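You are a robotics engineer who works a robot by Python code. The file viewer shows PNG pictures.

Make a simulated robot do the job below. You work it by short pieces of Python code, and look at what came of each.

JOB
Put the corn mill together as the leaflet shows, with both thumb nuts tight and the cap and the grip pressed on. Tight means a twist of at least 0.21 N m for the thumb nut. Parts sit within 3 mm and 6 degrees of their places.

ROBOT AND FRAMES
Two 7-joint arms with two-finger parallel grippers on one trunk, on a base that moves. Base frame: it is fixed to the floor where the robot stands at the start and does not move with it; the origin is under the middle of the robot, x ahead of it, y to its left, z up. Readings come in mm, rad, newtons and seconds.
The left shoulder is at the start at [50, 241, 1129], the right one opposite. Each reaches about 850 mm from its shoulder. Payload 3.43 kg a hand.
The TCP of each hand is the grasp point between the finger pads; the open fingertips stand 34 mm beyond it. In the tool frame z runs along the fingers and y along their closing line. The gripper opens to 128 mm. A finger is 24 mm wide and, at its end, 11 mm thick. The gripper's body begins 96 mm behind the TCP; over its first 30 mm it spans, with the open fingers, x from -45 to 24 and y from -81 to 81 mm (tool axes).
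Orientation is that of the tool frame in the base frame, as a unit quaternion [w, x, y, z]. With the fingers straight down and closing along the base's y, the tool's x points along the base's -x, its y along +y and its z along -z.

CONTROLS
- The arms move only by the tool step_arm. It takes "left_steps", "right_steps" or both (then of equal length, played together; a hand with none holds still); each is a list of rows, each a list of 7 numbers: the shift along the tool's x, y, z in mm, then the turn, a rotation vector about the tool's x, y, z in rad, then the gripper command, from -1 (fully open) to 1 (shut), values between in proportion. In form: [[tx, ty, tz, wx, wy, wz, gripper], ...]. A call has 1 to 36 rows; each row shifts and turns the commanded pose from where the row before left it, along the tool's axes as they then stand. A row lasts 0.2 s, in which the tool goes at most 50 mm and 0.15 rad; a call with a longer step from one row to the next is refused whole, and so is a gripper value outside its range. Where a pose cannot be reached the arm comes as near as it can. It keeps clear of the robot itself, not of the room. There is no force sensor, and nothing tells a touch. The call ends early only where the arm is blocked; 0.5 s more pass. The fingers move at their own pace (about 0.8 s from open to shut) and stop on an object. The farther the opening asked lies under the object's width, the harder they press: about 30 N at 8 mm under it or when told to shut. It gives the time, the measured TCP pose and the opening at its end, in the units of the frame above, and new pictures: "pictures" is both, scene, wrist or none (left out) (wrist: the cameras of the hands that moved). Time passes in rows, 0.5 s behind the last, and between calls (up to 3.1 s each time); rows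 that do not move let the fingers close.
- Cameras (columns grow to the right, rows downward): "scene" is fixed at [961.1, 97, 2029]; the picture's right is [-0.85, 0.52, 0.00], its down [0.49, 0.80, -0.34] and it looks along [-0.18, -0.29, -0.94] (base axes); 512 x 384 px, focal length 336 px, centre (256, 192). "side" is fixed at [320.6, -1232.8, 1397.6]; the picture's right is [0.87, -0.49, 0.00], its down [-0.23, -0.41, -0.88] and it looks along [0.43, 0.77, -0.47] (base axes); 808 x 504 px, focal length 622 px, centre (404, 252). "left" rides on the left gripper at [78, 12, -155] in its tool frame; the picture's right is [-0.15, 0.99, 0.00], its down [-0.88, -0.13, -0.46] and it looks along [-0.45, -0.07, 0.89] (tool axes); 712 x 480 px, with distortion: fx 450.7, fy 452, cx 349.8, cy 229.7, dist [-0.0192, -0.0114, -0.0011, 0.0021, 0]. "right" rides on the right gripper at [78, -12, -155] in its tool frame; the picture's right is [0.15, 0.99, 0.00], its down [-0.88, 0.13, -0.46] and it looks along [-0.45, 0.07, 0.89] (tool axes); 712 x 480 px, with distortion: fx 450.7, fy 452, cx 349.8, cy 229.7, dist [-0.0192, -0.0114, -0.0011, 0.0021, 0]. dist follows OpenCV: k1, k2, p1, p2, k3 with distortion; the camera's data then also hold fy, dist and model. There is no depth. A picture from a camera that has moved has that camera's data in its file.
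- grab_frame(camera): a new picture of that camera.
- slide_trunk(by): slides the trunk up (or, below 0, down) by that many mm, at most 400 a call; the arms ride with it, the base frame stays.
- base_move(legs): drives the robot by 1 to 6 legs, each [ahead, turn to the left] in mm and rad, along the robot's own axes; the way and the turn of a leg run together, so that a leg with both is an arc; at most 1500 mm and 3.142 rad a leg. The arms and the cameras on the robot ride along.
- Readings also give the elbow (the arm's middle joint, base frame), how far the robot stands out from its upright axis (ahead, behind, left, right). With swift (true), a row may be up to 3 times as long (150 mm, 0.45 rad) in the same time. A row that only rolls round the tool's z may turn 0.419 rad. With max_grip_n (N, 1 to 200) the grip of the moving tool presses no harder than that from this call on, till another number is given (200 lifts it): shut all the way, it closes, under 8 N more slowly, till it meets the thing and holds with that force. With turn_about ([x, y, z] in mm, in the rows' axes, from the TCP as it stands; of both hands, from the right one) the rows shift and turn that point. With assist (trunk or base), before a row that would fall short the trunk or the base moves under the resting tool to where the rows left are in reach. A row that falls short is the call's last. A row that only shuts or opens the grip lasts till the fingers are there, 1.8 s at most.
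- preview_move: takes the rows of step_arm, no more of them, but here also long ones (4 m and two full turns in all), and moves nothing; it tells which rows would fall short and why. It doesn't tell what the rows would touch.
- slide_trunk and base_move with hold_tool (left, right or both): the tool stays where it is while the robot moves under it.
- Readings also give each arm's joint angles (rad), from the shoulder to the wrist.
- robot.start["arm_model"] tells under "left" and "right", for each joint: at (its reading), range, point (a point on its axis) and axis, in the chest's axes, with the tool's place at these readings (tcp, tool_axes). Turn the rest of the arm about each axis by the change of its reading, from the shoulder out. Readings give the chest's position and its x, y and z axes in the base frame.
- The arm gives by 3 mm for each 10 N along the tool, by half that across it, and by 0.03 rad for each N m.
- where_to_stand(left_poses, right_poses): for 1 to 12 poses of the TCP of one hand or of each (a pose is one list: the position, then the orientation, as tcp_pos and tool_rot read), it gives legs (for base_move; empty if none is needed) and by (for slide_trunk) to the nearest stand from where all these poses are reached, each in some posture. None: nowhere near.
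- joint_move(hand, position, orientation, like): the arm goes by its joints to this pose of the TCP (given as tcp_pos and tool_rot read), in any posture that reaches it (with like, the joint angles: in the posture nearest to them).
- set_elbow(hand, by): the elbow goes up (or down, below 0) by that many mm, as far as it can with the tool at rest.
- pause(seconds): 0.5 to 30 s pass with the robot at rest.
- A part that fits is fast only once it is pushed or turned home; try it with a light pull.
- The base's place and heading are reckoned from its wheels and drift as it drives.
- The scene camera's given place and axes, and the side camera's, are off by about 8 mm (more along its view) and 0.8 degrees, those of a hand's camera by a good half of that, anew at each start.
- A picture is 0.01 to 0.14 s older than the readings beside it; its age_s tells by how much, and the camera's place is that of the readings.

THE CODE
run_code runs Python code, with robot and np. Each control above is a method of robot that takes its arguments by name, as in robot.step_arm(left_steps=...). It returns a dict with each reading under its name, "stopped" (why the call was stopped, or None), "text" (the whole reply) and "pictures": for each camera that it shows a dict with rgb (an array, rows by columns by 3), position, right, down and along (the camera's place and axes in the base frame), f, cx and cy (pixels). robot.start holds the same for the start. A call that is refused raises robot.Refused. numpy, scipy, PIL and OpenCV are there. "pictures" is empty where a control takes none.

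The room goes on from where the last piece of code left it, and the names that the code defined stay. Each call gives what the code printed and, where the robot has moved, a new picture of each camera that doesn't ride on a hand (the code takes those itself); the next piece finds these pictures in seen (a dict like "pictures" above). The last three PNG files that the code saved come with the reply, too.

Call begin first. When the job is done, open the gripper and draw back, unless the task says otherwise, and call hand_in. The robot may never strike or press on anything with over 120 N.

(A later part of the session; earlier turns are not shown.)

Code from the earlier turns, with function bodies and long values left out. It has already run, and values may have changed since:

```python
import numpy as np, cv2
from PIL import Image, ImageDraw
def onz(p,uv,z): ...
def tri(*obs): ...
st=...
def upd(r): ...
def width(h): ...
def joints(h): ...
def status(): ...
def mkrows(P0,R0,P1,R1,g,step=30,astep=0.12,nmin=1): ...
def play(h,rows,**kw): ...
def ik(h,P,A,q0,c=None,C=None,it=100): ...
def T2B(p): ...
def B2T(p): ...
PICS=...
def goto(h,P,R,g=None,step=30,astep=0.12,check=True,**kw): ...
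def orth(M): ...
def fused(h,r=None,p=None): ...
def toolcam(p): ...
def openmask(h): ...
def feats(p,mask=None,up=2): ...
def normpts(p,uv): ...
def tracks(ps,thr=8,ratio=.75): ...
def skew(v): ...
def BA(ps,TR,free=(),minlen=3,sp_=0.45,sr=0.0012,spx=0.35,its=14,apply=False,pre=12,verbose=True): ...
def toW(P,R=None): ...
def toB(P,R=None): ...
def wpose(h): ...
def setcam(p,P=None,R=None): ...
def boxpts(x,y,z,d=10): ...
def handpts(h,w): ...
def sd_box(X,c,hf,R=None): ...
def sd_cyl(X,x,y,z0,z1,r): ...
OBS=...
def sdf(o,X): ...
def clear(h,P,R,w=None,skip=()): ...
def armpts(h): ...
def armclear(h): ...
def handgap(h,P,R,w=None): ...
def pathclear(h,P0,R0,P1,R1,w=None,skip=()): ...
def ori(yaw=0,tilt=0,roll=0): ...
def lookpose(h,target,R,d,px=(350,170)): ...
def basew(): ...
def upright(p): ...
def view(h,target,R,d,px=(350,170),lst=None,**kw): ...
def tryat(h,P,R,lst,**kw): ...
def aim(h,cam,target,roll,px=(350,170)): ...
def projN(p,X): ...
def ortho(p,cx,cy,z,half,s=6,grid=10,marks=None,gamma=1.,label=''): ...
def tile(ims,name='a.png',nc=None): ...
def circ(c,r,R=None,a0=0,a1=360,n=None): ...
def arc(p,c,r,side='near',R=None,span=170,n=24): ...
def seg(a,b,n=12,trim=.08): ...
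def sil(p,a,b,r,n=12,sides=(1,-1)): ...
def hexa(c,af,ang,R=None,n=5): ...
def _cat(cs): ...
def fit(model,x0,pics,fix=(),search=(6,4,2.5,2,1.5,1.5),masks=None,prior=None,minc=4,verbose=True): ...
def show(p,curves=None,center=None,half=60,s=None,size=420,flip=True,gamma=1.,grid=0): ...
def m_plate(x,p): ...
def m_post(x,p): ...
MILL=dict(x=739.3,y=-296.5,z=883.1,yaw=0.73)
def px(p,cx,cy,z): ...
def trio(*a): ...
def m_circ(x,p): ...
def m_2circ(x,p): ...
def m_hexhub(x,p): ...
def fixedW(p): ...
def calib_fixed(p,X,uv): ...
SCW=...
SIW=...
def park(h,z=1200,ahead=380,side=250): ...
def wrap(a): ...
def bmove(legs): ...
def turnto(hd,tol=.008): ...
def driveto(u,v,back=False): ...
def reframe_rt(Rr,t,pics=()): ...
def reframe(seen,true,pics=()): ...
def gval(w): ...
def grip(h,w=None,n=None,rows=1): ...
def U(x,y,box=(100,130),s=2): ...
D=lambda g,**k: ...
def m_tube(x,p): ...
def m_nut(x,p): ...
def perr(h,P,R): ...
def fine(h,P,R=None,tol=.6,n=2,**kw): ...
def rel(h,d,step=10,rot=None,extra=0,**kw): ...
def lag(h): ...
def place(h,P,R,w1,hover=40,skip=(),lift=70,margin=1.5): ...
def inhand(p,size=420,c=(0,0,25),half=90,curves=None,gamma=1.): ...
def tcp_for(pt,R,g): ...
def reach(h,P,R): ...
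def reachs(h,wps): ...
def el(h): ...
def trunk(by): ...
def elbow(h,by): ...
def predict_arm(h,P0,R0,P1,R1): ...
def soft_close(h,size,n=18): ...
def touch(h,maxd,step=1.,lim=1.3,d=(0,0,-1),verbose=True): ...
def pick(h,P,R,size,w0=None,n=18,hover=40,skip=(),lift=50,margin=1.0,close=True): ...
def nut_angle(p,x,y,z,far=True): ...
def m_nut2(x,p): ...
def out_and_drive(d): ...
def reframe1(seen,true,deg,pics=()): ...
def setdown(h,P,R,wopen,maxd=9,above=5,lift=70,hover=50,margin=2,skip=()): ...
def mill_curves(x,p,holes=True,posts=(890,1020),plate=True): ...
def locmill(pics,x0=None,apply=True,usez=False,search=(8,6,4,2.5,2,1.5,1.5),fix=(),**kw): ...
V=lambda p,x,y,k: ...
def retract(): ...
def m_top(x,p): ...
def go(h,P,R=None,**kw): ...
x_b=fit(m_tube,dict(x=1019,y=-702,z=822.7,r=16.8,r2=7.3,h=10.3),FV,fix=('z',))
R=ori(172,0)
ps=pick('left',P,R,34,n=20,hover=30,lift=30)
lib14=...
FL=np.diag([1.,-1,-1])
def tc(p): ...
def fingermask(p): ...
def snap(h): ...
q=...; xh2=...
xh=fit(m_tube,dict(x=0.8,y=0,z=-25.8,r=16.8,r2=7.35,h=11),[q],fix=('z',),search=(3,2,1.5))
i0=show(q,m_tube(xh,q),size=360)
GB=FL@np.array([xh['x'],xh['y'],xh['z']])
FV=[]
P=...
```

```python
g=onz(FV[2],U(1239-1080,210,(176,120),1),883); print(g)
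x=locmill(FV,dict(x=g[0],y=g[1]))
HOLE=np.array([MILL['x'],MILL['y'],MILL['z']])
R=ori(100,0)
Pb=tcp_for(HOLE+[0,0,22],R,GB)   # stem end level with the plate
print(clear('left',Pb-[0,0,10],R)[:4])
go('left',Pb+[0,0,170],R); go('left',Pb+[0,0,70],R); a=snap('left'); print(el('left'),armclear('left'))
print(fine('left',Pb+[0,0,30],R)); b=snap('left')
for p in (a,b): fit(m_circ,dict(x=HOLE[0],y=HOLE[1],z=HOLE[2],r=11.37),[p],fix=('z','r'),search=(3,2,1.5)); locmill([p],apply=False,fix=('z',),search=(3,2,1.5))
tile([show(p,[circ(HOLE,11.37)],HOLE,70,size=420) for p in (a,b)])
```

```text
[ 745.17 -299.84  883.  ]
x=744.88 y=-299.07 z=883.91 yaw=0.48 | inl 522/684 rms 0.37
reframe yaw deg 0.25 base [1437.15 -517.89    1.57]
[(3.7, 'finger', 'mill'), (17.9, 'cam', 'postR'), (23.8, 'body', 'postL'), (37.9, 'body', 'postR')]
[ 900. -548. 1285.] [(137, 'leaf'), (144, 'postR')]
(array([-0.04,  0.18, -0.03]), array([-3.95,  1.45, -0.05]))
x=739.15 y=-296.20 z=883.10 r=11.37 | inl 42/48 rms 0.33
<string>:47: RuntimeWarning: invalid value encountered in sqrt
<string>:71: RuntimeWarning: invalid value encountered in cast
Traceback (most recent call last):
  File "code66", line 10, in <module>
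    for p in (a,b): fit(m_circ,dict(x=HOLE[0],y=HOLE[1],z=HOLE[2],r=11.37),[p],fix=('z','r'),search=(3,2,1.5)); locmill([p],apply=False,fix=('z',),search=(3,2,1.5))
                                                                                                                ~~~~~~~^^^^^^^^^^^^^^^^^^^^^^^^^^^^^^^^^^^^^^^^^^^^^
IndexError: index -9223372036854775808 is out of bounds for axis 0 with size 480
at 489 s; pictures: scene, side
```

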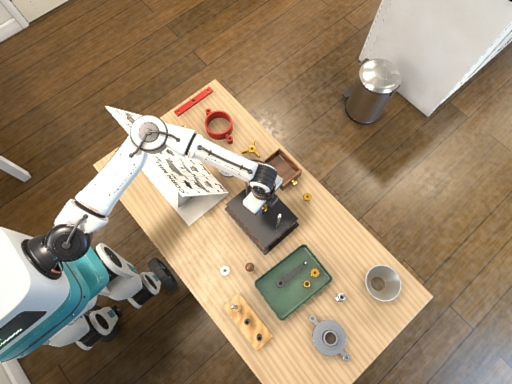

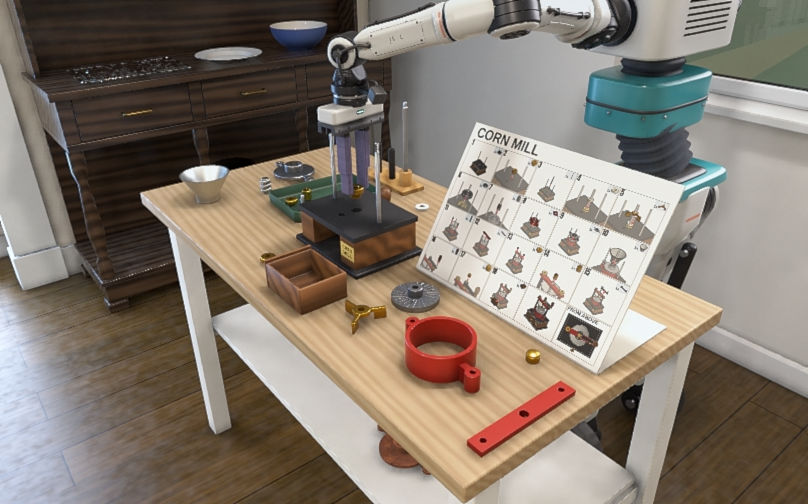

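```python
def sil(p,a,b,r,n=12,sides=(1,-1)):
    a=np.array(a,float);b=np.array(b,float); ax=(b-a)/np.linalg.norm(b-a); v=p['position']-a; v-=ax*(v@ax); D=np.linalg.norm(v); v/=D; w=np.cross(ax,v); out=[]; D=max(D,r*1.01)
    for s in sides:
        o=r*(v*r/D+s*w*np.sqrt(1-(r/D)**2)); out.append(seg(a+o,b+o,n,0.0) if s==1 else seg(b+o,a+o,n,0.0))
    return out
for p in (a,b): fit(m_circ,dict(x=HOLE[0],y=HOLE[1],z=HOLE[2],r=11.37),[p],fix=('z','r'),search=(3,2,1.5)); locmill([p],apply=False,fix=('z',),search=(3,2,1.5),posts=None); print('bush at',p['P']+p['R']@GB)
tile([show(p,[circ(HOLE,11.37)],HOLE,70,size=420) for p in (a,b)])
```

```text
x=739.15 y=-296.20 z=883.10 r=11.37 | inl 42/48 rms 0.33
x=739.15 y=-296.19 z=883.10 yaw=0.55 | inl 82/148 rms 0.43
bush at [ 739.02 -296.81  974.23]
x=739.07 y=-296.30 z=883.10 r=11.37 | inl 30/48 rms 0.47
x=739.07 y=-296.29 z=883.10 yaw=0.65 | inl 71/148 rms 0.37
bush at [ 738.99 -296.37  934.98]
at 489 s; pictures: a.png
```

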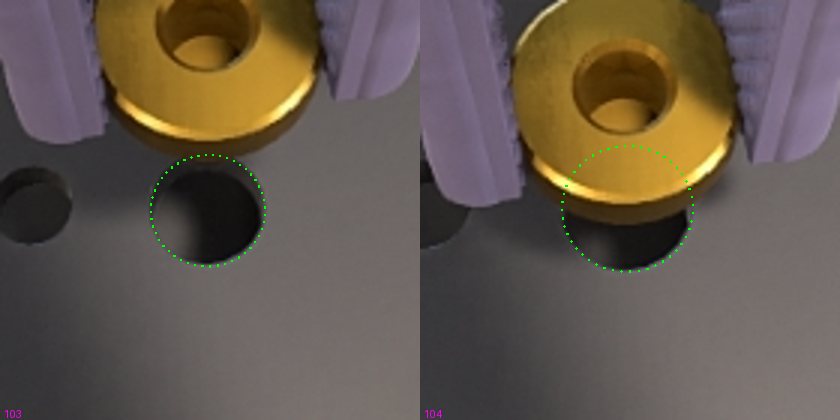

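```python
rel('left',[0,0,-26],8); print(perr('left',Pb+[0,0,4],R))
hit=touch('left',19,1.0,lim=1.6); p=snap('left'); print('bush top at',p['P']+p['R']@GB)
tile([inhand(p),show(robot.grab_frame(camera='side')['pictures']['side'],None,(356,200),25,flip=False)])
```

```text
(array([ 0.33, -0.16, -0.82]), array([-3.8 ,  1.46, -1.68]))
touch [(1.0, 0.9), (2.0, 0.2), (3.0, 1.1), (4.0, 1.3), (5.0, 1.8)] HIT pos [ 739.44 -295.67  930.93]
bush top at [ 739.44 -296.34  904.64]
at 492 s; pictures: scene, side, a.png
```

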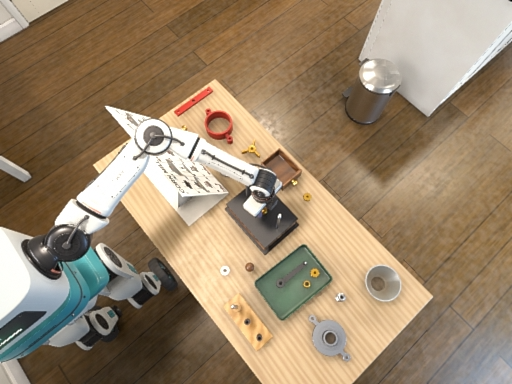

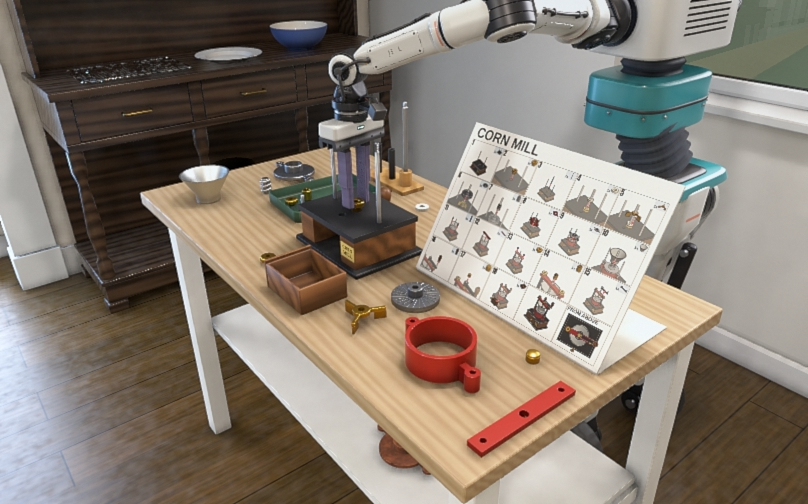

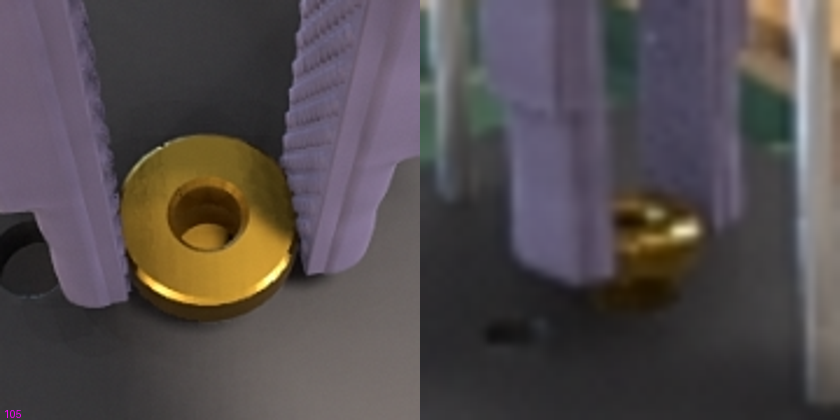

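```python
hit=touch('left',14,1.0,lim=2.0); p=snap('left'); print('bush top at',p['P']+p['R']@GB,lag('left'))
tile([inhand(p),show(robot.grab_frame(camera='side')['pictures']['side'],None,(356,200),25,flip=False)])
```

```text
touch [(1.0, 0.2), (2.0, 0.2), (3.0, -0.9), (4.0, 0.0), (5.0, -0.2), (6.0, 0.6), (7.0, -0.2), (8.0, -0.5), (9.0, 0.5), (10.0, -0.3), (11.0, 0.7), (12.0, 1.7), (13.0, 2.1)] HIT pos [ 739.61 -295.63  920.07]
bush top at [ 739.65 -296.34  894.28] [0.31 0.16 3.17]
at 498 s; pictures: scene, side, a.png
```

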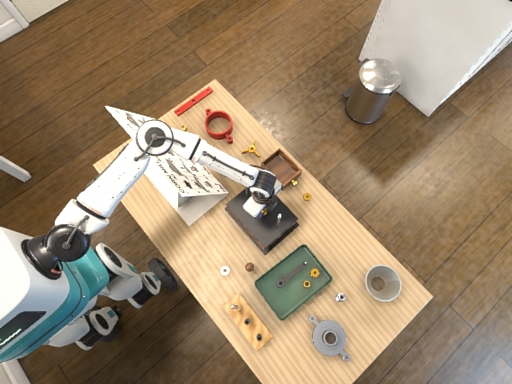

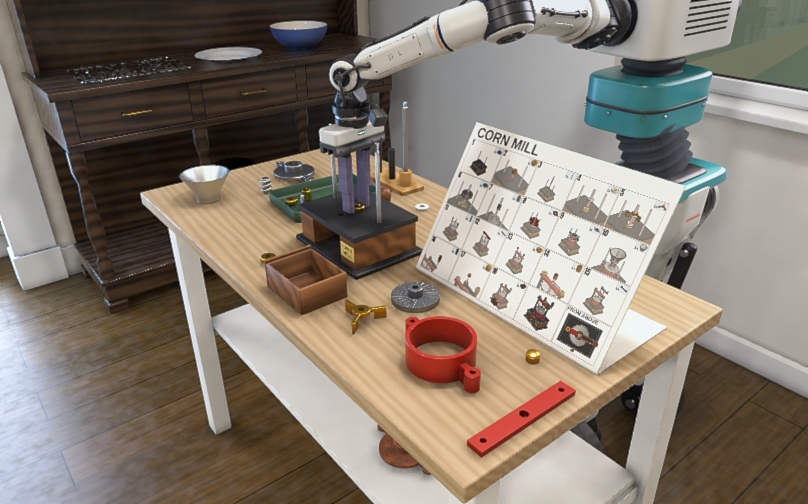

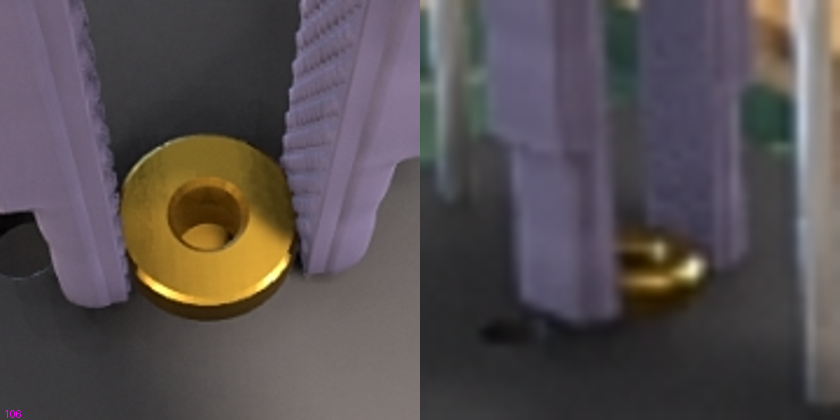

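```python
rel('left',[0,0,2],2); grip('left',48); rel('left',[0,0,60],15); a=snap('left')
x=fit(m_tube,dict(x=HOLE[0],y=HOLE[1],z=894.3,r=16.8,r2=7.35,h=11.2),[a],fix=('z','r','r2'),search=(3,2,1.5))
OBS['bush']=('cyl',HOLE[0],HOLE[1],883,895,17)
go('left',[745,-296,1120],ori(100,0)); grip('left',128); FV=[]
go('left',[900,-260,1150],ori(110,5))
for tg,o,d in [((1013,-112,960),ori(75,20),330),((1013,-112,1030),ori(110,10),270),((1013,-112,940),ori(150,35),330)]:
    view('left',tg,o,d,lst=FV,margin=15); print(el('left'),armclear('left'))
tile([Image.fromarray(upright(p)[100:,156:556]) for p in FV])
```

```text
x=739.10 y=-296.63 z=894.30 r=16.80 r2=7.35 h=10.22(±0.92) | inl 80/84 rms 0.36
go err [-0.01  3.6  -0.9 ] 0.008
pic 108 [ 985.92 -194.22 1103.55]
[ 905. -562. 1281.] [(135, 'leaf'), (263, 'shaft')]
pic 109 [1021.74 -141.7  1134.09]
[ 895. -394. 1210.] [(81, 'leaf'), (164, 'postR')]
pic 110 [1115.04 -176.54 1056.29]
[ 935. -299. 1256.] [(151, 'leaf'), (204, 'shaft')]
at 513 s; pictures: scene, side, a.png
```

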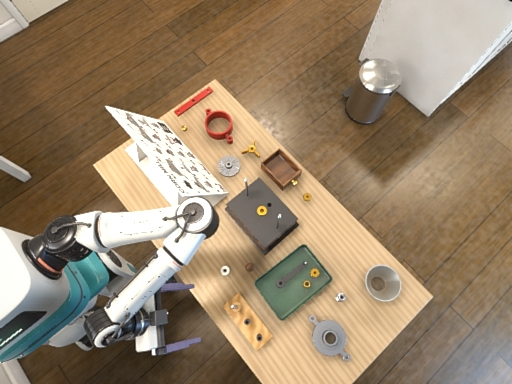

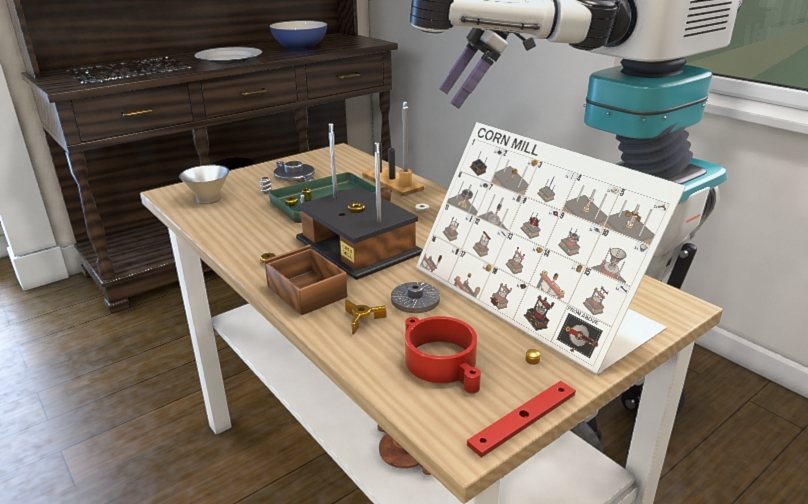

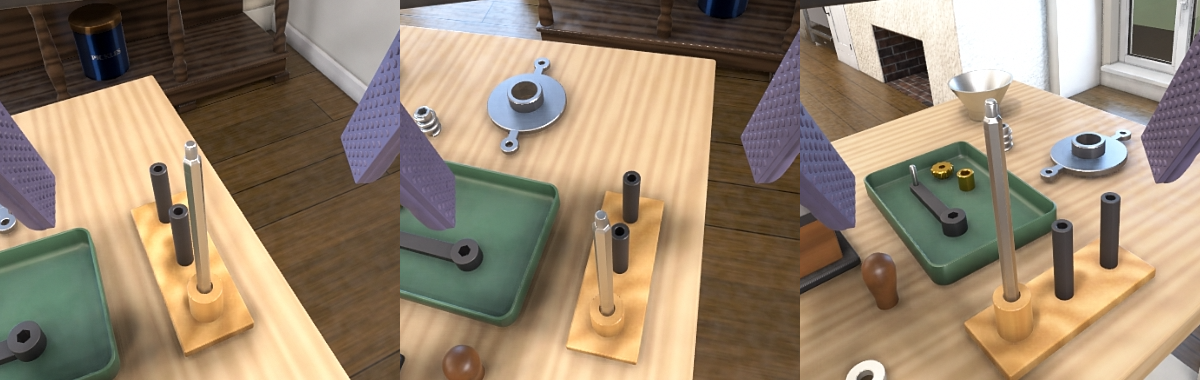

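```python
a,b,c=FV
V=lambda p,x,y,k:(p,U(x-400*k,y,(156,100),1))
top=tri(V(a,191.5,143.5,0),V(b,601,214,1),V(c,991,101,2)); print('top',top)
sk=tri(V(a,204,288,0),V(b,606,308,1),V(c,1012,294,2)); print('socket',sk)
print('sp1',tri(V(a,179,210,0),V(b,620,231,1),V(c,1062,225,2)),'sp2',tri(V(a,159,168,0),V(b,631.5,177,1),V(c,1110.5,197,2)))
T=top[0]; OBS['shaft']=('cyl',T[0],T[1],800,T[2],9)
go('left',[1080,-150,1120],ori(130,10))
d=view('left',T,ori(125,0),235,px=(350,120),lst=FV,margin=10); e=view('left',T,ori(85,8),225,px=(350,150),lst=FV,margin=10)
tile([show(p,None,T-[0,0,12],30,size=360) for p in (c,d,e,a) if p])
```

```text
top (array([1009.41, -111.3 , 1022.8 ]), [0.35, 0.66, 0.38])
socket (array([1008.21, -111.64,  849.31]), [1.55, 0.83, 1.3])
sp1 (array([1010.5 ,  -54.54,  892.55]), [0.5, 0.68, 0.3]) sp2 (array([1011.2 ,    5.19,  892.41]), [0.79, 0.75, 0.28])
pic 111 [ 998.98  -90.56 1104.76]
pic 112 [1011.21 -109.49 1092.24]
at 518 s; pictures: scene, side, a.png
```

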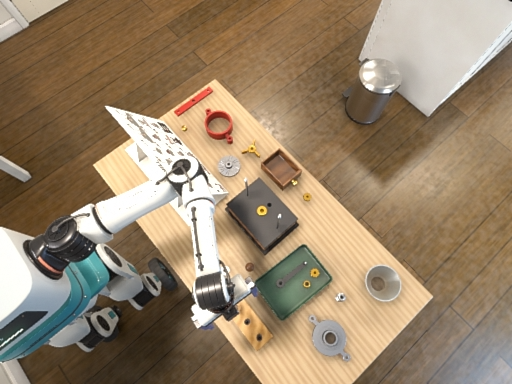

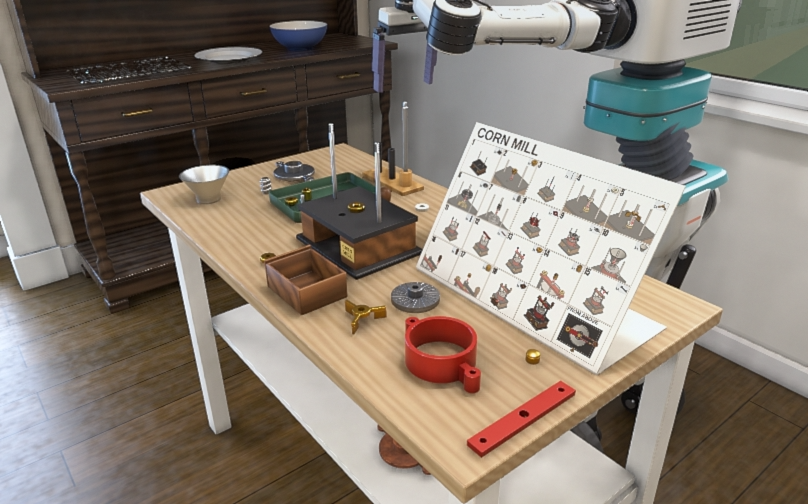

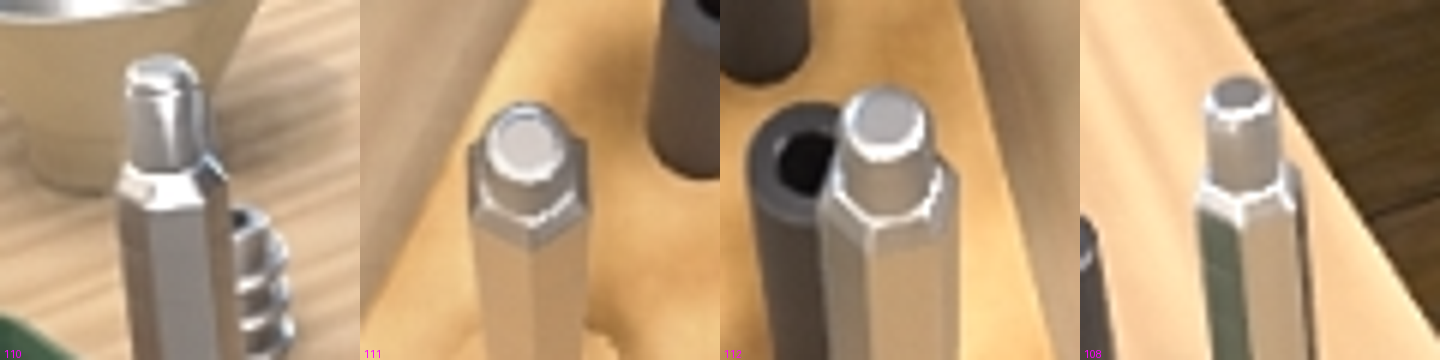

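```python
lib15=r'''
def hexedges(p,A,B,af,ang,n=16,ref=None):
    "long edges of a hex prism from A to B; all six, the hidden ones fall on the outline"
    A=np.array(A,float);B=np.array(B,float); ax=(B-A)/np.linalg.norm(B-A); ax=ax if ax[2]>0 else -ax
    e1=np.array([1.,0,0])-ax*ax[0]; e1/=np.linalg.norm(e1); e2=np.cross(ax,e1); v=p['position']-(A+B)/2; vc=np.degrees(np.arctan2(v@e2,v@e1)); out=[]
    a0=ang if ref is None else ref
    for k in range(6):
        d=(a0+60*k-vc+180)%360-180
        if abs(d)<117:
            t=np.radians(ang+60*k); o=(e1*np.cos(t)+e2*np.sin(t))*af/np.sqrt(3); out.append(seg(A+o,B+o,n,0))
    return out
'''
open('lib15.py','w').write(lib15); exec(lib15)
v=d['position']-T; a0=np.degrees(np.arctan2(v[1],v[0])); print(a0)
def m_sh(x,p):
    A=np.array([x['x2'],x['y2'],855.]);B=np.array([x['x'],x['y'],1005.]); ax=(B-A)/150
    # visibility from fixed start values
    return hexedges(dict(position=p['position']),A,B,x['af'],x['a'],ref=a0)
def m_sh_fixed(x,p):
    A=np.array([x['x2'],x['y2'],855.]);B=np.array([x['x'],x['y'],1005.]); v=p['position']-T; vc=np.degrees(np.arctan2(v[1],v[0])); out=[]
    for k in range(6):
        if abs((a0+60*k-vc+180)%360-180)<115:
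            t=np.radians(x['a']+60*k); o=np.array([np.cos(t),np.sin(t),0])*x['af']/np.sqrt(3); out.append(seg(A+o,B+o,24,0))
    return out
x_sh=fit(m_sh_fixed,dict(x=T[0],y=T[1],x2=sk[0][0],y2=sk[0][1],af=10.4,a=a0),FV,search=(3,2,1.5,1.5))
tile([show(p,m_sh_fixed(x_sh,p),size=360) for p in (c,d,e,a)])
```

```text
-61.84369981517774
x=1008.76 y=-111.68 x2=1008.89 y2=-111.99 af=11.06 a=-61.87(±0.98) | inl 361/456 rms 0.47
at 518 s; pictures: a.png
```

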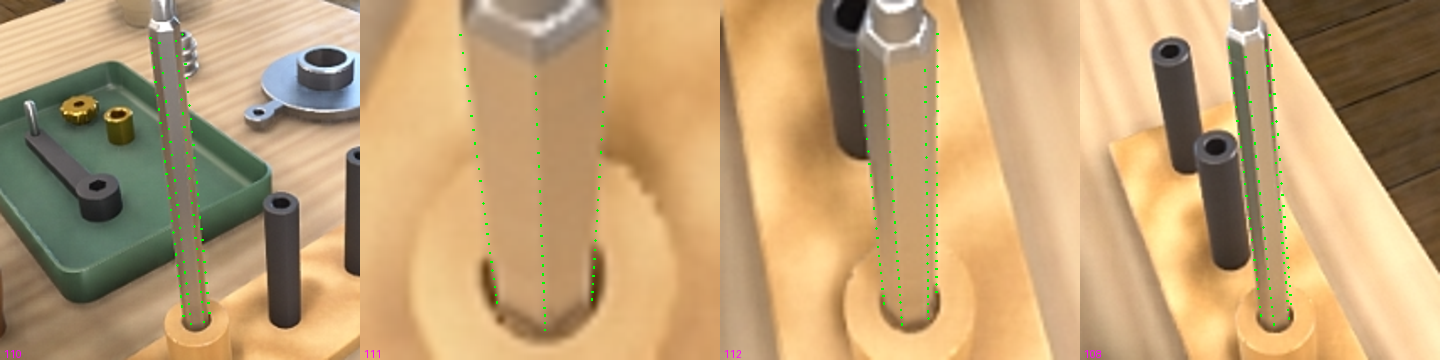

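```python
OBS.pop('shaft'); OBS['socket']=('cyl',1008.8,-111.8,801,850,15); OBS['sp1']=('cyl',1010.5,-54.5,801,893,9); OBS['sp2']=('cyl',1011.2,5.2,801,893,9); OBS['rack']=('box',(1010,-52,806),(36,92,6))
R=ori(x_sh['a']+180,0); P=np.array([x_sh['x'],x_sh['y'],986.])
grip('left',40)
go('left',P+[0,0,90],R); fine('left',P+[0,0,80],R); rel('left',[0,0,-75],15); print(fine('left',P+[0,0,3],R,margin=None)); rel('left',[0,0,-3],3); a=snap('left')
print(soft_close('left',11,30)); b=snap('left'); print(b['P'],lag('left'))
for i in range(3): print(rel('left',[0,0,20],5))
c=snap('left'); print(width('left'),el('left'))
tile([inhand(p,half=130,c=(0,0,60)) for p in (a,b,c)])
```

```text
(array([-0.79,  0.73, -0.22]), array([ 2.22, -6.49,  4.62]))
10.6
[1008.75 -112.03  985.73] [ 0.05 -0.38 -0.11]
[ 0.08 -0.87 -0.4 ]
[0.39 0.72 0.71]
[ 0.13 -0.15 -0.21]
10.6 [ 896. -386. 1236.]
at 535 s; pictures: scene, side, a.png
```

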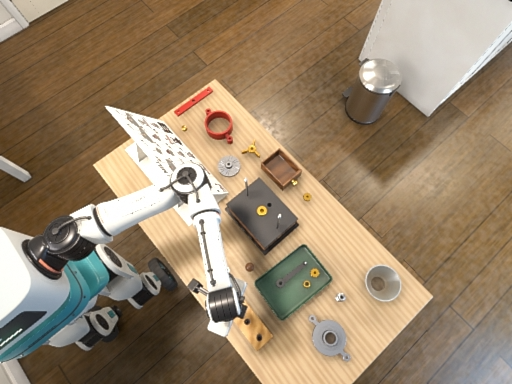

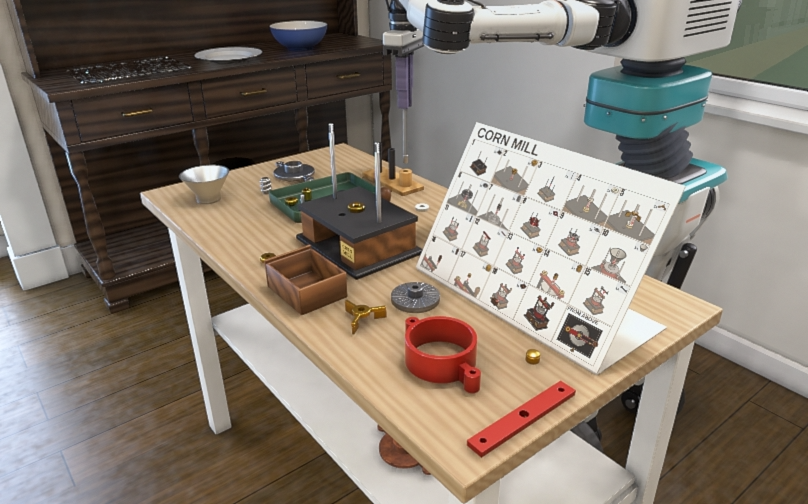

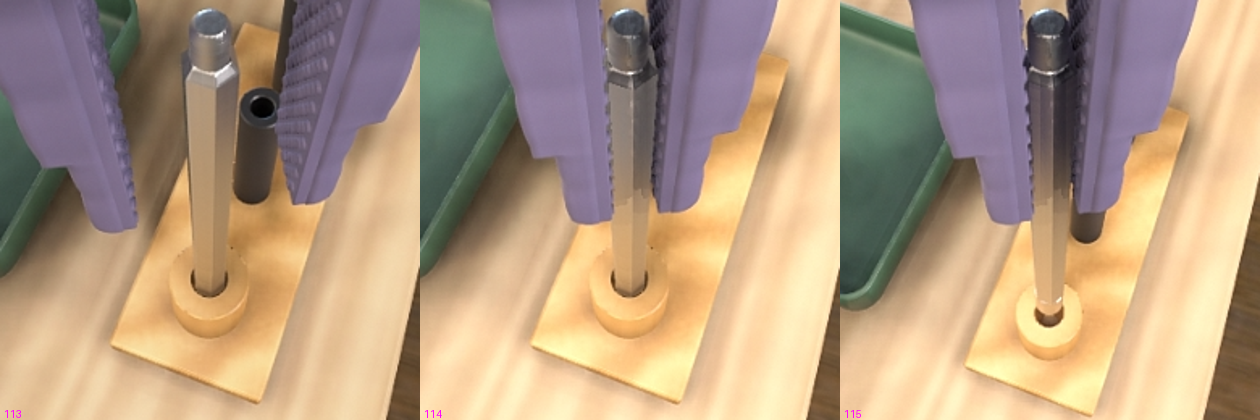

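```python
def fixsnap(name):
    q=dict(SIW if name=='side' else SCW); q['rgb']=robot.grab_frame(camera=name)['pictures'][name]['rgb']; q.pop('sm',None); q['id']=name; return q
go('left',[1000,-150,1140],R); go('left',[900,-250,1140],ori(120.7,0)); c=snap('left'); s=fixsnap('side')
q=tc(c)
def m_shh(x,p):
    A=np.array([x['x2'],x['y2'],-150.]);B=np.array([x['x'],x['y'],15.]); out=[]
    for k in(-1,0,1):
        t=np.radians(x['a']+60*k); o=np.array([np.cos(t),np.sin(t),0])*x['af']/np.sqrt(3); out.append(seg(A+o,B+o,40,0))
    return out
xx=fit(m_shh,dict(x=0,y=0,x2=0,y2=0,a=0,af=11.06),[q],fix=('af','a'),search=(3,2,1.5))
E=c['P']+c['R']@np.array([0,0,174])
tile([show(q,m_shh(xx,q),(0,0,-165),25),show(q,m_shh(xx,q)),show(s,[circ(E,5,n=8)],E,20,flip=False)])
```

```text
Traceback (most recent call last):
  File "code74", line 4, in <module>
    go('left',[1000,-150,1140],R); go('left',[900,-250,1140],ori(120.7,0)); c=snap('left'); s=fixsnap('side')
                                   ~~^^^^^^^^^^^^^^^^^^^^^^^^^^^^^^^^^^^^^
RuntimeError: PREVIEW: left hand would fall short: row 2, 3, 4, 5 (row 2: joint 6 at its end (1 is at the shoulder); short by 5.0 mm and 0.0 rad; another posture of the arm reaches the last pose; with assist the robot looks for a place from which the rows are in reach)
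at 536 s; pictures: scene, side
```

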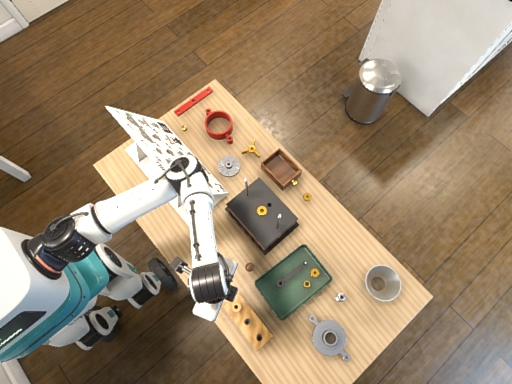

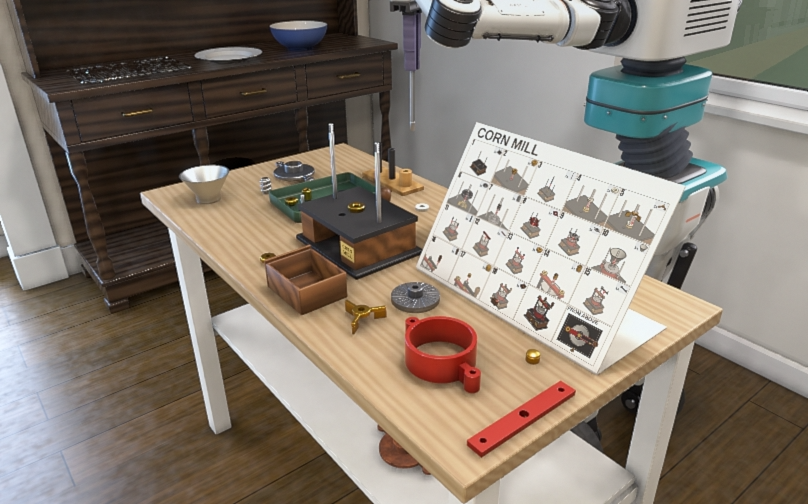

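```python
print(joints('left')); elbow('left',100)
c=snap('left'); s=fixsnap('side')
q=tc(c)
def m_shh(x,p):
    A=np.array([x['x2'],x['y2'],-150.]);B=np.array([x['x'],x['y'],15.]); out=[]
    for k in(-1,0,1):
        t=np.radians(x['a']+60*k); o=np.array([np.cos(t),np.sin(t),0])*x['af']/np.sqrt(3); out.append(seg(A+o,B+o,40,0))
    return out
xx=fit(m_shh,dict(x=0,y=0,x2=0,y2=0,a=0,af=11.06),[q],fix=('af','a'),search=(3,2,1.5))
E=c['P']+c['R']@np.array([0,0,174])
tile([show(q,m_shh(xx,q),(0,0,-165),25),show(q,m_shh(xx,q)),show(s,[circ(E,5,n=8)],E,20,flip=False)])
```

```text
[ 1.91  1.41 -1.45  1.84  1.76 -1.99  0.97]
elbow [ 899. -426. 1303.] [(151, 'leaf'), (247, 'postR')] [ 2.83  1.32 -2.52  1.84  1.9  -1.79  0.92]
x=-4.19(±6.44) y=0.83(±1.07) x2=1.67(±3.24) y2=-0.21(±0.55) a=0.00 af=11.06 | inl 82/120 rms 0.27
at 538 s; pictures: scene, side, a.png
```

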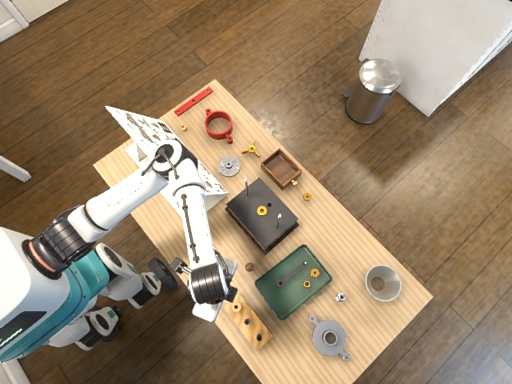

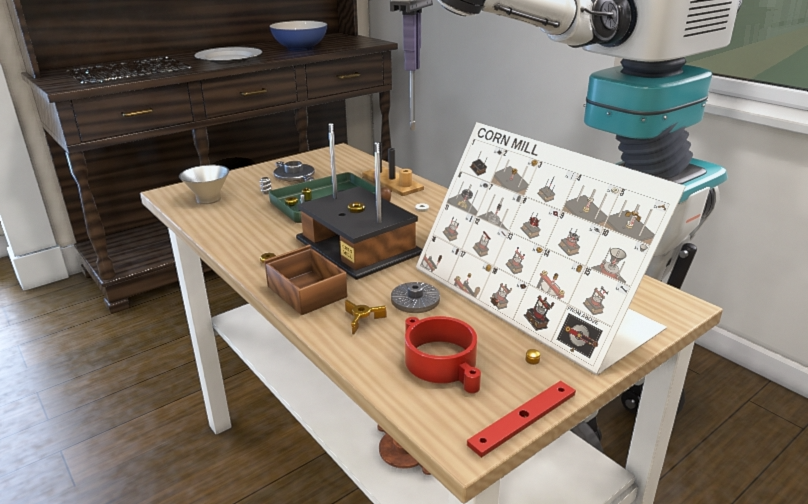

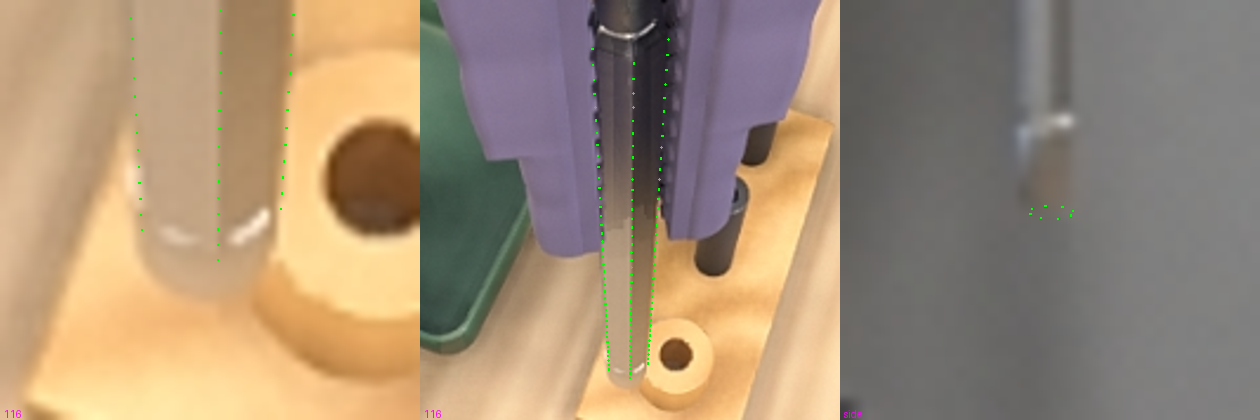

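```python
print('from grasp',FL@(b['R'].T@(np.array([1008.9,-112,812.5])-b['P'])), FL@(b['R'].T@(np.array([1008.8,-111.7,1022.8])-b['P'])))
def m_end(x,p):
    c=np.array([x['x'],x['y'],x['z']]); return [arc(p,c,x['r'],span=170)]+sil(p,c+[0,0,2],c+[0,0,14],x['r'],5)
xe=fit(m_end,dict(x=0,y=0,z=-172.5,r=6),[q],fix=('z',),search=(3,2,1.5))
xt=fit(lambda x,p:[circ((x['x'],x['y'],x['z']),x['r'])],dict(x=0,y=0,z=37,r=3.2),[q],fix=('z',),search=(4,3,2,1.5))
i0=show(q,m_end(xe,q),size=300); i1=show(q,m_circ(xt,q),size=300)
GE=FL@np.array([xe['x'],xe['y'],-173.])
R=ori(120.7,0)
go('left',[920,-220,1110],R); 
Pe=tcp_for(HOLE+[0,0,11.2],R,GE); print(Pe)
go('left',[830,-296,1110],R); print(el('left'),joints('left'))
go('left',Pe+[0,0,40],R); print(fine('left',Pe+[0,0,22],R)); c=snap('left'); s=fixsnap('side')
BT=HOLE+[0,0,11.2]
xb=fit(m_tube,dict(x=BT[0],y=BT[1],z=BT[2],r=16.8,r2=7.35,h=10.5),[c],fix=('z','r','r2','h'),search=(3,2,1.5)); print('end at',c['P']+c['R']@GE)
tile([i0,i1,show(c,m_tube(xb,c),size=300),show(s,[circ(BT,16.8,n=16),circ(c['P']+c['R']@GE,6,n=8)],BT+[0,0,15],20,flip=False,size=300)])
```

```text
from grasp [   0.09   -0.24 -173.23] [-0.28  0.29 37.07]
x=0.30(±0.41) y=0.04 z=-172.50 r=5.95 | inl 32/34 rms 0.20
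x=0.59 y=0.09 z=37.00 r=3.13 | inl 28/48 rms 0.51
[ 739.11 -296.26 1067.3 ]
[ 896. -564. 1231.] [ 1.67  1.95 -1.26  1.76  1.61 -1.97  0.35]
(array([ 0.24,  0.87, -0.28]), array([8.14, 3.81, 1.92]))
x=739.23 y=-295.32 z=894.30 r=16.80 r2=7.35 h=10.50 | inl 62/84 rms 0.47
end at [ 738.89 -294.31  915.95]
at 545 s; pictures: scene, side, a.png
```

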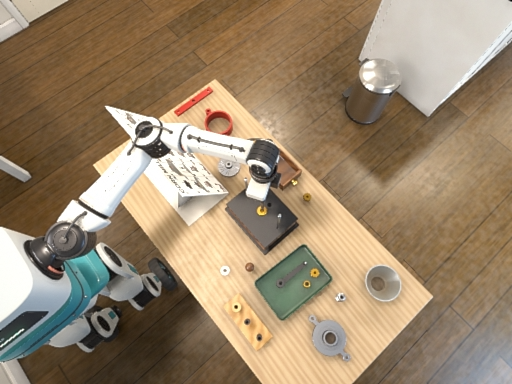

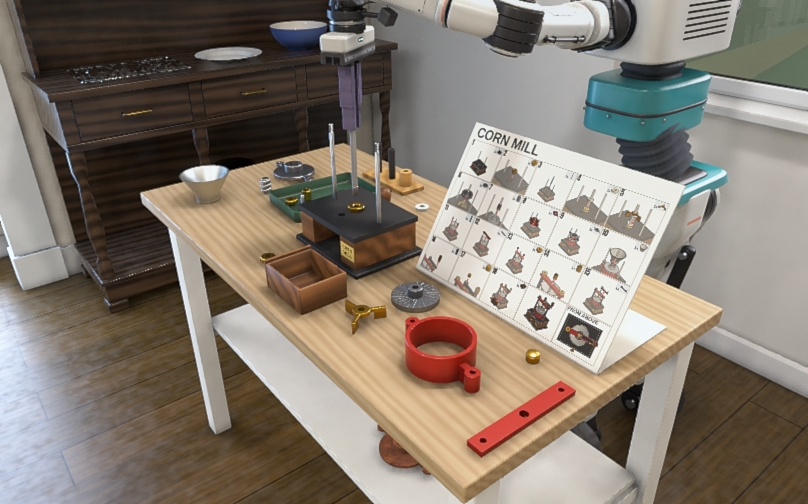

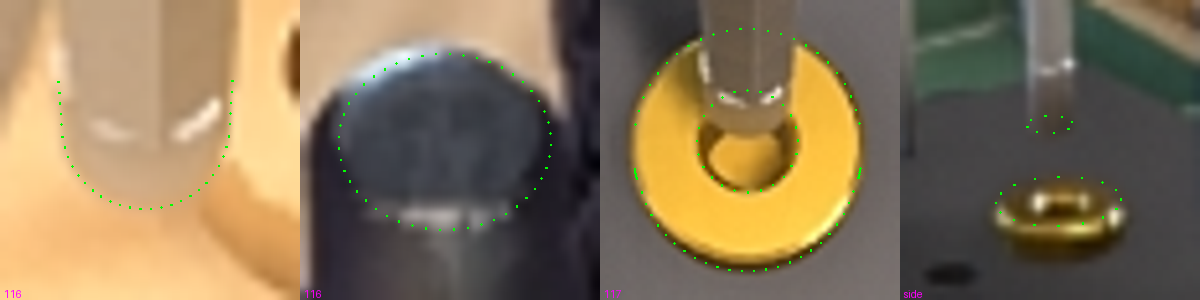

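```python
elbow('left',60); print(fine('left',Pe+[0,0,20],R))
for i in range(3):
    c=snap('left'); xb=fit(lambda x,p:[arc(p,(x['x'],x['y'],x['z']),7.35,span=200),arc(p,(x['x'],x['y'],x['z']-10.5),16.7,span=170)],dict(x=BT[0],y=BT[1],z=BT[2]),[c],fix=('z',),search=(3,2,1.5))
    E=c['P']+c['R']@GE; d=np.array([xb['x']-E[0],xb['y']-E[1],0]); print('off',d,E[2],perr('left',Pe,R)[1])
    if np.linalg.norm(d)<.35: break
    rel('left',d)
rel('left',[0,0,BT[2]+3-E[2]],5)
hit=touch('left',27,1.5,lim=2.2); c=snap('left'); print('end',c['P']+c['R']@GE)
tile([inhand(c,c=(0,0,150),half=50),show(fixsnap('side'),None,BT+[0,0,15],20,flip=False)])
```

```text
elbow [ 912. -548. 1311.] [(155, 'leaf'), (221, 'postR')] [ 0.82  2.02 -0.9   1.37  1.87 -1.6   0.  ]
(array([-0.88, -1.01, -0.32]), array([3.3 , 0.75, 0.09]))
x=739.22 y=-295.83 z=894.30 | inl 37/48 rms 0.37
off [0.93 0.99 0.  ] 913.8290223734793 [3.3  0.75 0.09]
x=739.69 y=-296.03 z=894.30 | inl 36/48 rms 0.30
off [0.7  0.25 0.  ] 913.4642179415362 [ 2.6   1.17 -0.04]
x=738.87 y=-295.67 z=894.30 | inl 41/48 rms 0.34
off [-0.14 -0.12  0.  ] 914.0438998254567 [ 3.    1.81 -0.03]
touch [(1.5, 1.0), (3.0, 0.7), (4.5, 0.9), (6.0, 0.6), (7.5, 0.1), (9.0, 0.4), (10.5, 1.4), (12.0, 0.7), (13.5, 0.6), (15.0, 0.9), (16.5, -0.1), (18.0, 0.3), (19.5, 0.1), (21.0, 0.2), (22.5, 2.0), (24.0, 3.4)] HIT pos [ 739.24 -295.91 1048.83]
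end [ 739.04 -295.21  875.97]
at 558 s; pictures: scene, side, a.png
```

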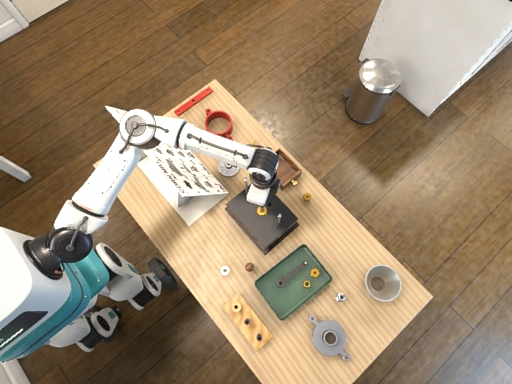

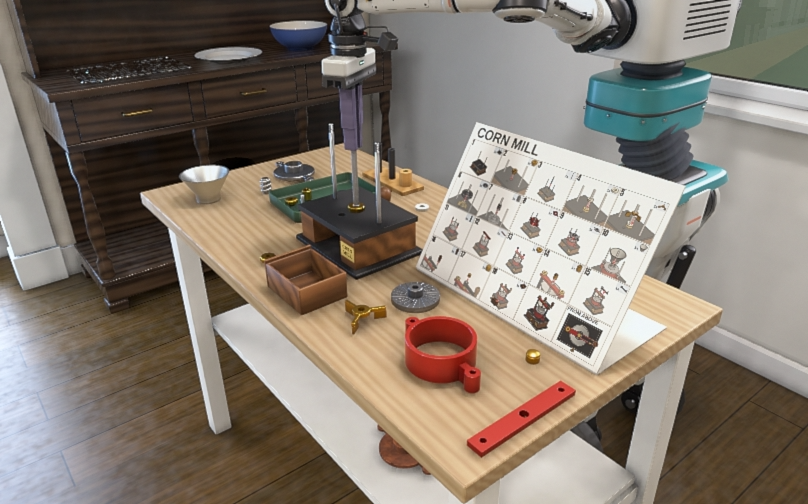

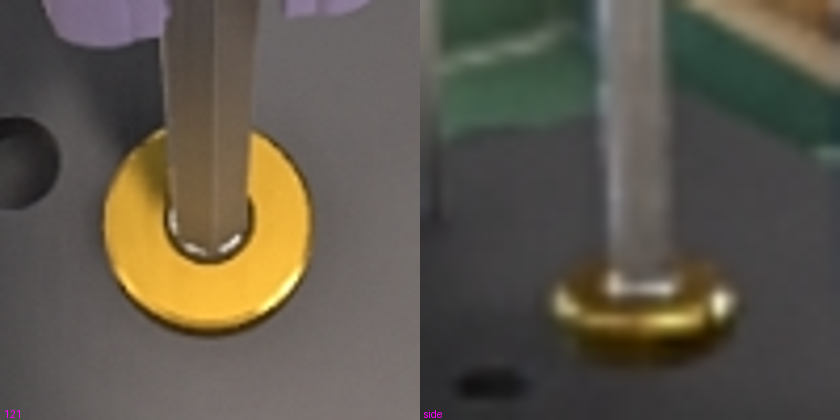

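```python
rel('left',[0,0,2.5],2); grip('left',None,6); grip('left',30); a=snap('left'); rel('left',[0,0,90],15); grip('left',128)
ST=np.array([HOLE[0],HOLE[1],1086.]); OBS['shaft']=('cyl',HOLE[0],HOLE[1],883,1087,9)
FV=[]
tryat('left',[790,-310,1160],ori(150,15),FV); tryat('left',[850,-296,1130],ori(180,35),FV); tryat('left',[800,-370,1150],ori(115,25),FV)
def m_shaft(x,p,z0=905,z1=1065,a0=0.7):
    A=np.array([x['x0'],x['y0'],894.]);B=np.array([x['x'],x['y'],1086.]); f=lambda z:A+(B-A)*(z-894)/192; v=p['position']-ST; vc=np.degrees(np.arctan2(v[1],v[0])); out=[]
    for k in range(6):
        if abs((a0+60*k-vc+180)%360-180)<115:
            t=np.radians(x['a']+60*k); o=np.array([np.cos(t),np.sin(t),0])*11.03/np.sqrt(3); out.append(seg(f(z0)+o,f(z1)+o,24,0))
    return out
x_sh=fit(m_shaft,dict(x=HOLE[0],y=HOLE[1],x0=HOLE[0],y0=HOLE[1],a=.7),FV,search=(5,3,2,1.5))
tile([show(p,m_shaft(x_sh,p),size=400) for p in FV])
```

```text
pic 123
pic 124
pic 125
x=739.88 y=-296.74 x0=739.94 y0=-296.47 a=4.77(±2.00) | inl 167/240 rms 0.42
at 569 s; pictures: scene, side, a.png
```

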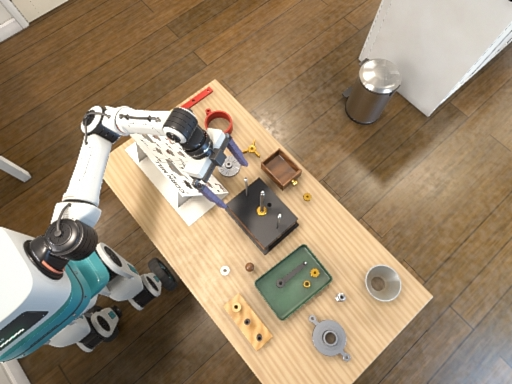

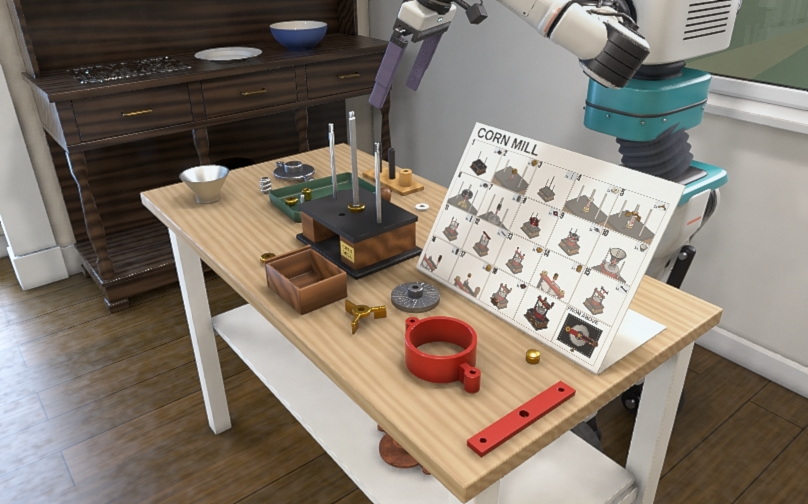

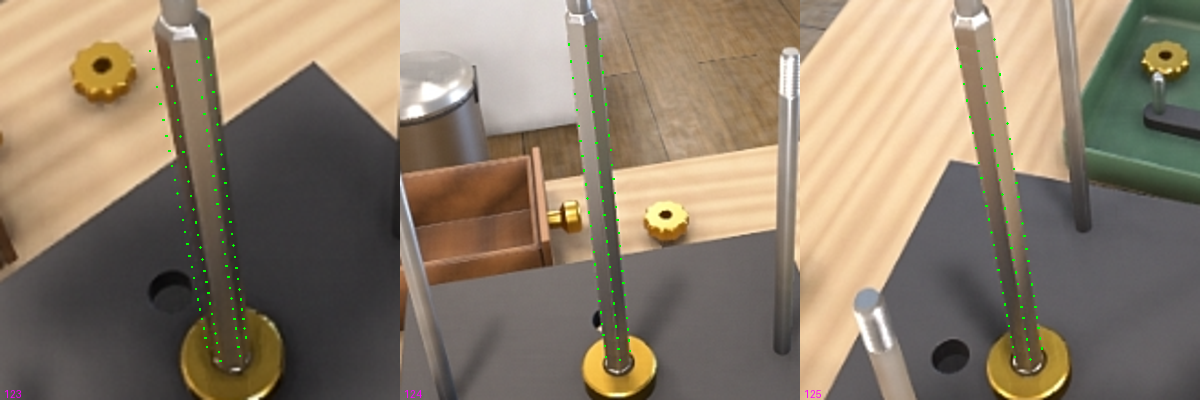

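```python
go('left',[900,-300,1150],ori(160,25)); FV=[]
W0=np.array([964,-233.5,809.])
view('left',W0,ori(135,5),280,lst=FV,margin=12); view('left',W0,ori(175,32),250,lst=FV,margin=12)
def m_wash(x,p):
    c=np.array([x['x'],x['y'],x['z']]); return [arc(p,c,x['r'],'far'),circ(c,x['r2'],n=24),arc(p,c-[0,0,x['h']],x['r'],span=150)]
x_w=fit(m_wash,dict(x=964,y=-233.5,z=809.5,r=15.9,r2=6.6,h=8),FV)
tile([show(p,m_wash(x_w,p),size=360) for p in FV])
for hd in (160,170,180):
    R=ori(hd,32); G=np.array([8.8,0,30.6])
    print(hd,clear('left',tcp_for((HOLE[0],HOLE[1],898.3),R,G),R,32,skip=('bush',))[:4])
print(el('left'),joints('left'))
```

```text
pic 126 [ 980.53 -253.47  924.5 ]
pic 127 [1015.78 -239.    881.44]
x=963.60 y=-232.31 z=807.59 r=15.81 r2=6.62 h=6.73 | inl 138/144 rms 0.24
160 [(-4.4, 'body', 'postR'), (7.0, 'finger', 'shaft'), (10.5, 'finger', 'mill'), (12.8, 'body', 'shaft')]
170 [(2.7, 'body', 'postR'), (7.0, 'finger', 'shaft'), (10.5, 'finger', 'mill'), (12.8, 'body', 'shaft')]
180 [(7.0, 'finger', 'shaft'), (10.5, 'finger', 'mill'), (12.8, 'body', 'shaft'), (15.7, 'body', 'postR')]
[ 895. -399. 1170.] [ 0.92  1.36 -1.49  2.38  0.77 -1.76  2.58]
at 576 s; pictures: scene, side, a.png
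```

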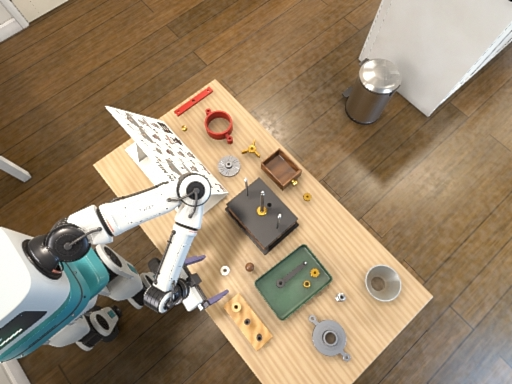

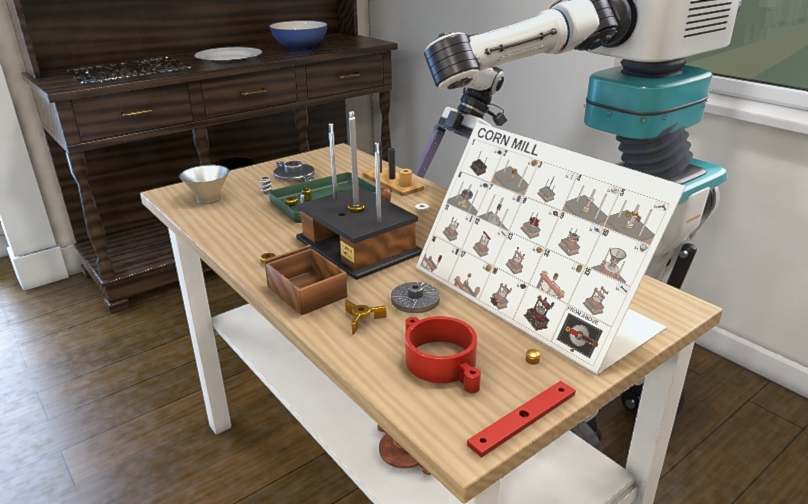

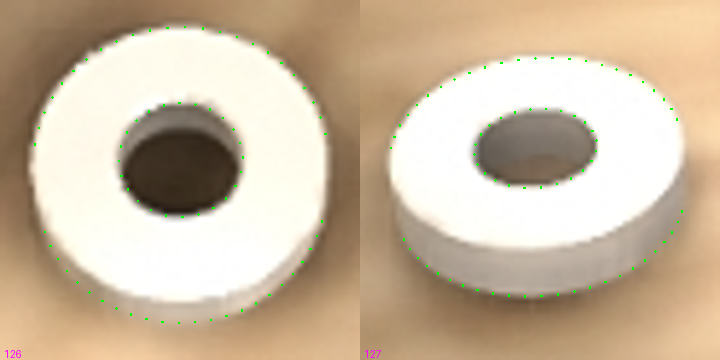

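```python
OBS.pop('washer'); elbow('left',120)
R=ori(180,36); grip('left',46)
CORNER=np.array([12,0,34.])
P=tcp_for((x_w['x']+1.5,x_w['y'],801+.8),R,CORNER)
go('left',P+[0,0,35],R); print(el('left'),armclear('left'),joints('left'))
go('left',P+[0,0,5],R,margin=3,step=10); print(fine('left',P+[0,0,4],R,margin=None))
touch('left',8,.8,lim=1.3); p=snap('left'); print('corner',p['P']+p['R']@CORNER)
tile([inhand(p,c=(8,0,30),half=80)])
```

```text
elbow [ 907. -352. 1244.] [(118, 'leaf'), (170, 'shaft')] [ 1.89  1.22 -2.56  2.38  0.9  -1.54  2.77]
[ 899. -373. 1225.] [(98, 'leaf'), (159, 'shaft')] [ 1.78  1.29 -2.46  2.27  0.85 -1.59  2.72]
(array([-1.17, -1.42,  1.24]), array([-1.68,  1.04, -1.19]))
touch [(0.8, -1.5), (1.6, -1.7), (2.4, -0.9), (3.2, -0.6), (4.0, -1.4), (4.8, -1.1), (5.6, -0.3), (6.4, -0.7), (7.2, -0.7), (8.0, 0.3)] free pos [ 975.64 -233.07  833.93]
corner [ 965.25 -232.48  799.38]
at 592 s; pictures: scene, side, a.png
```

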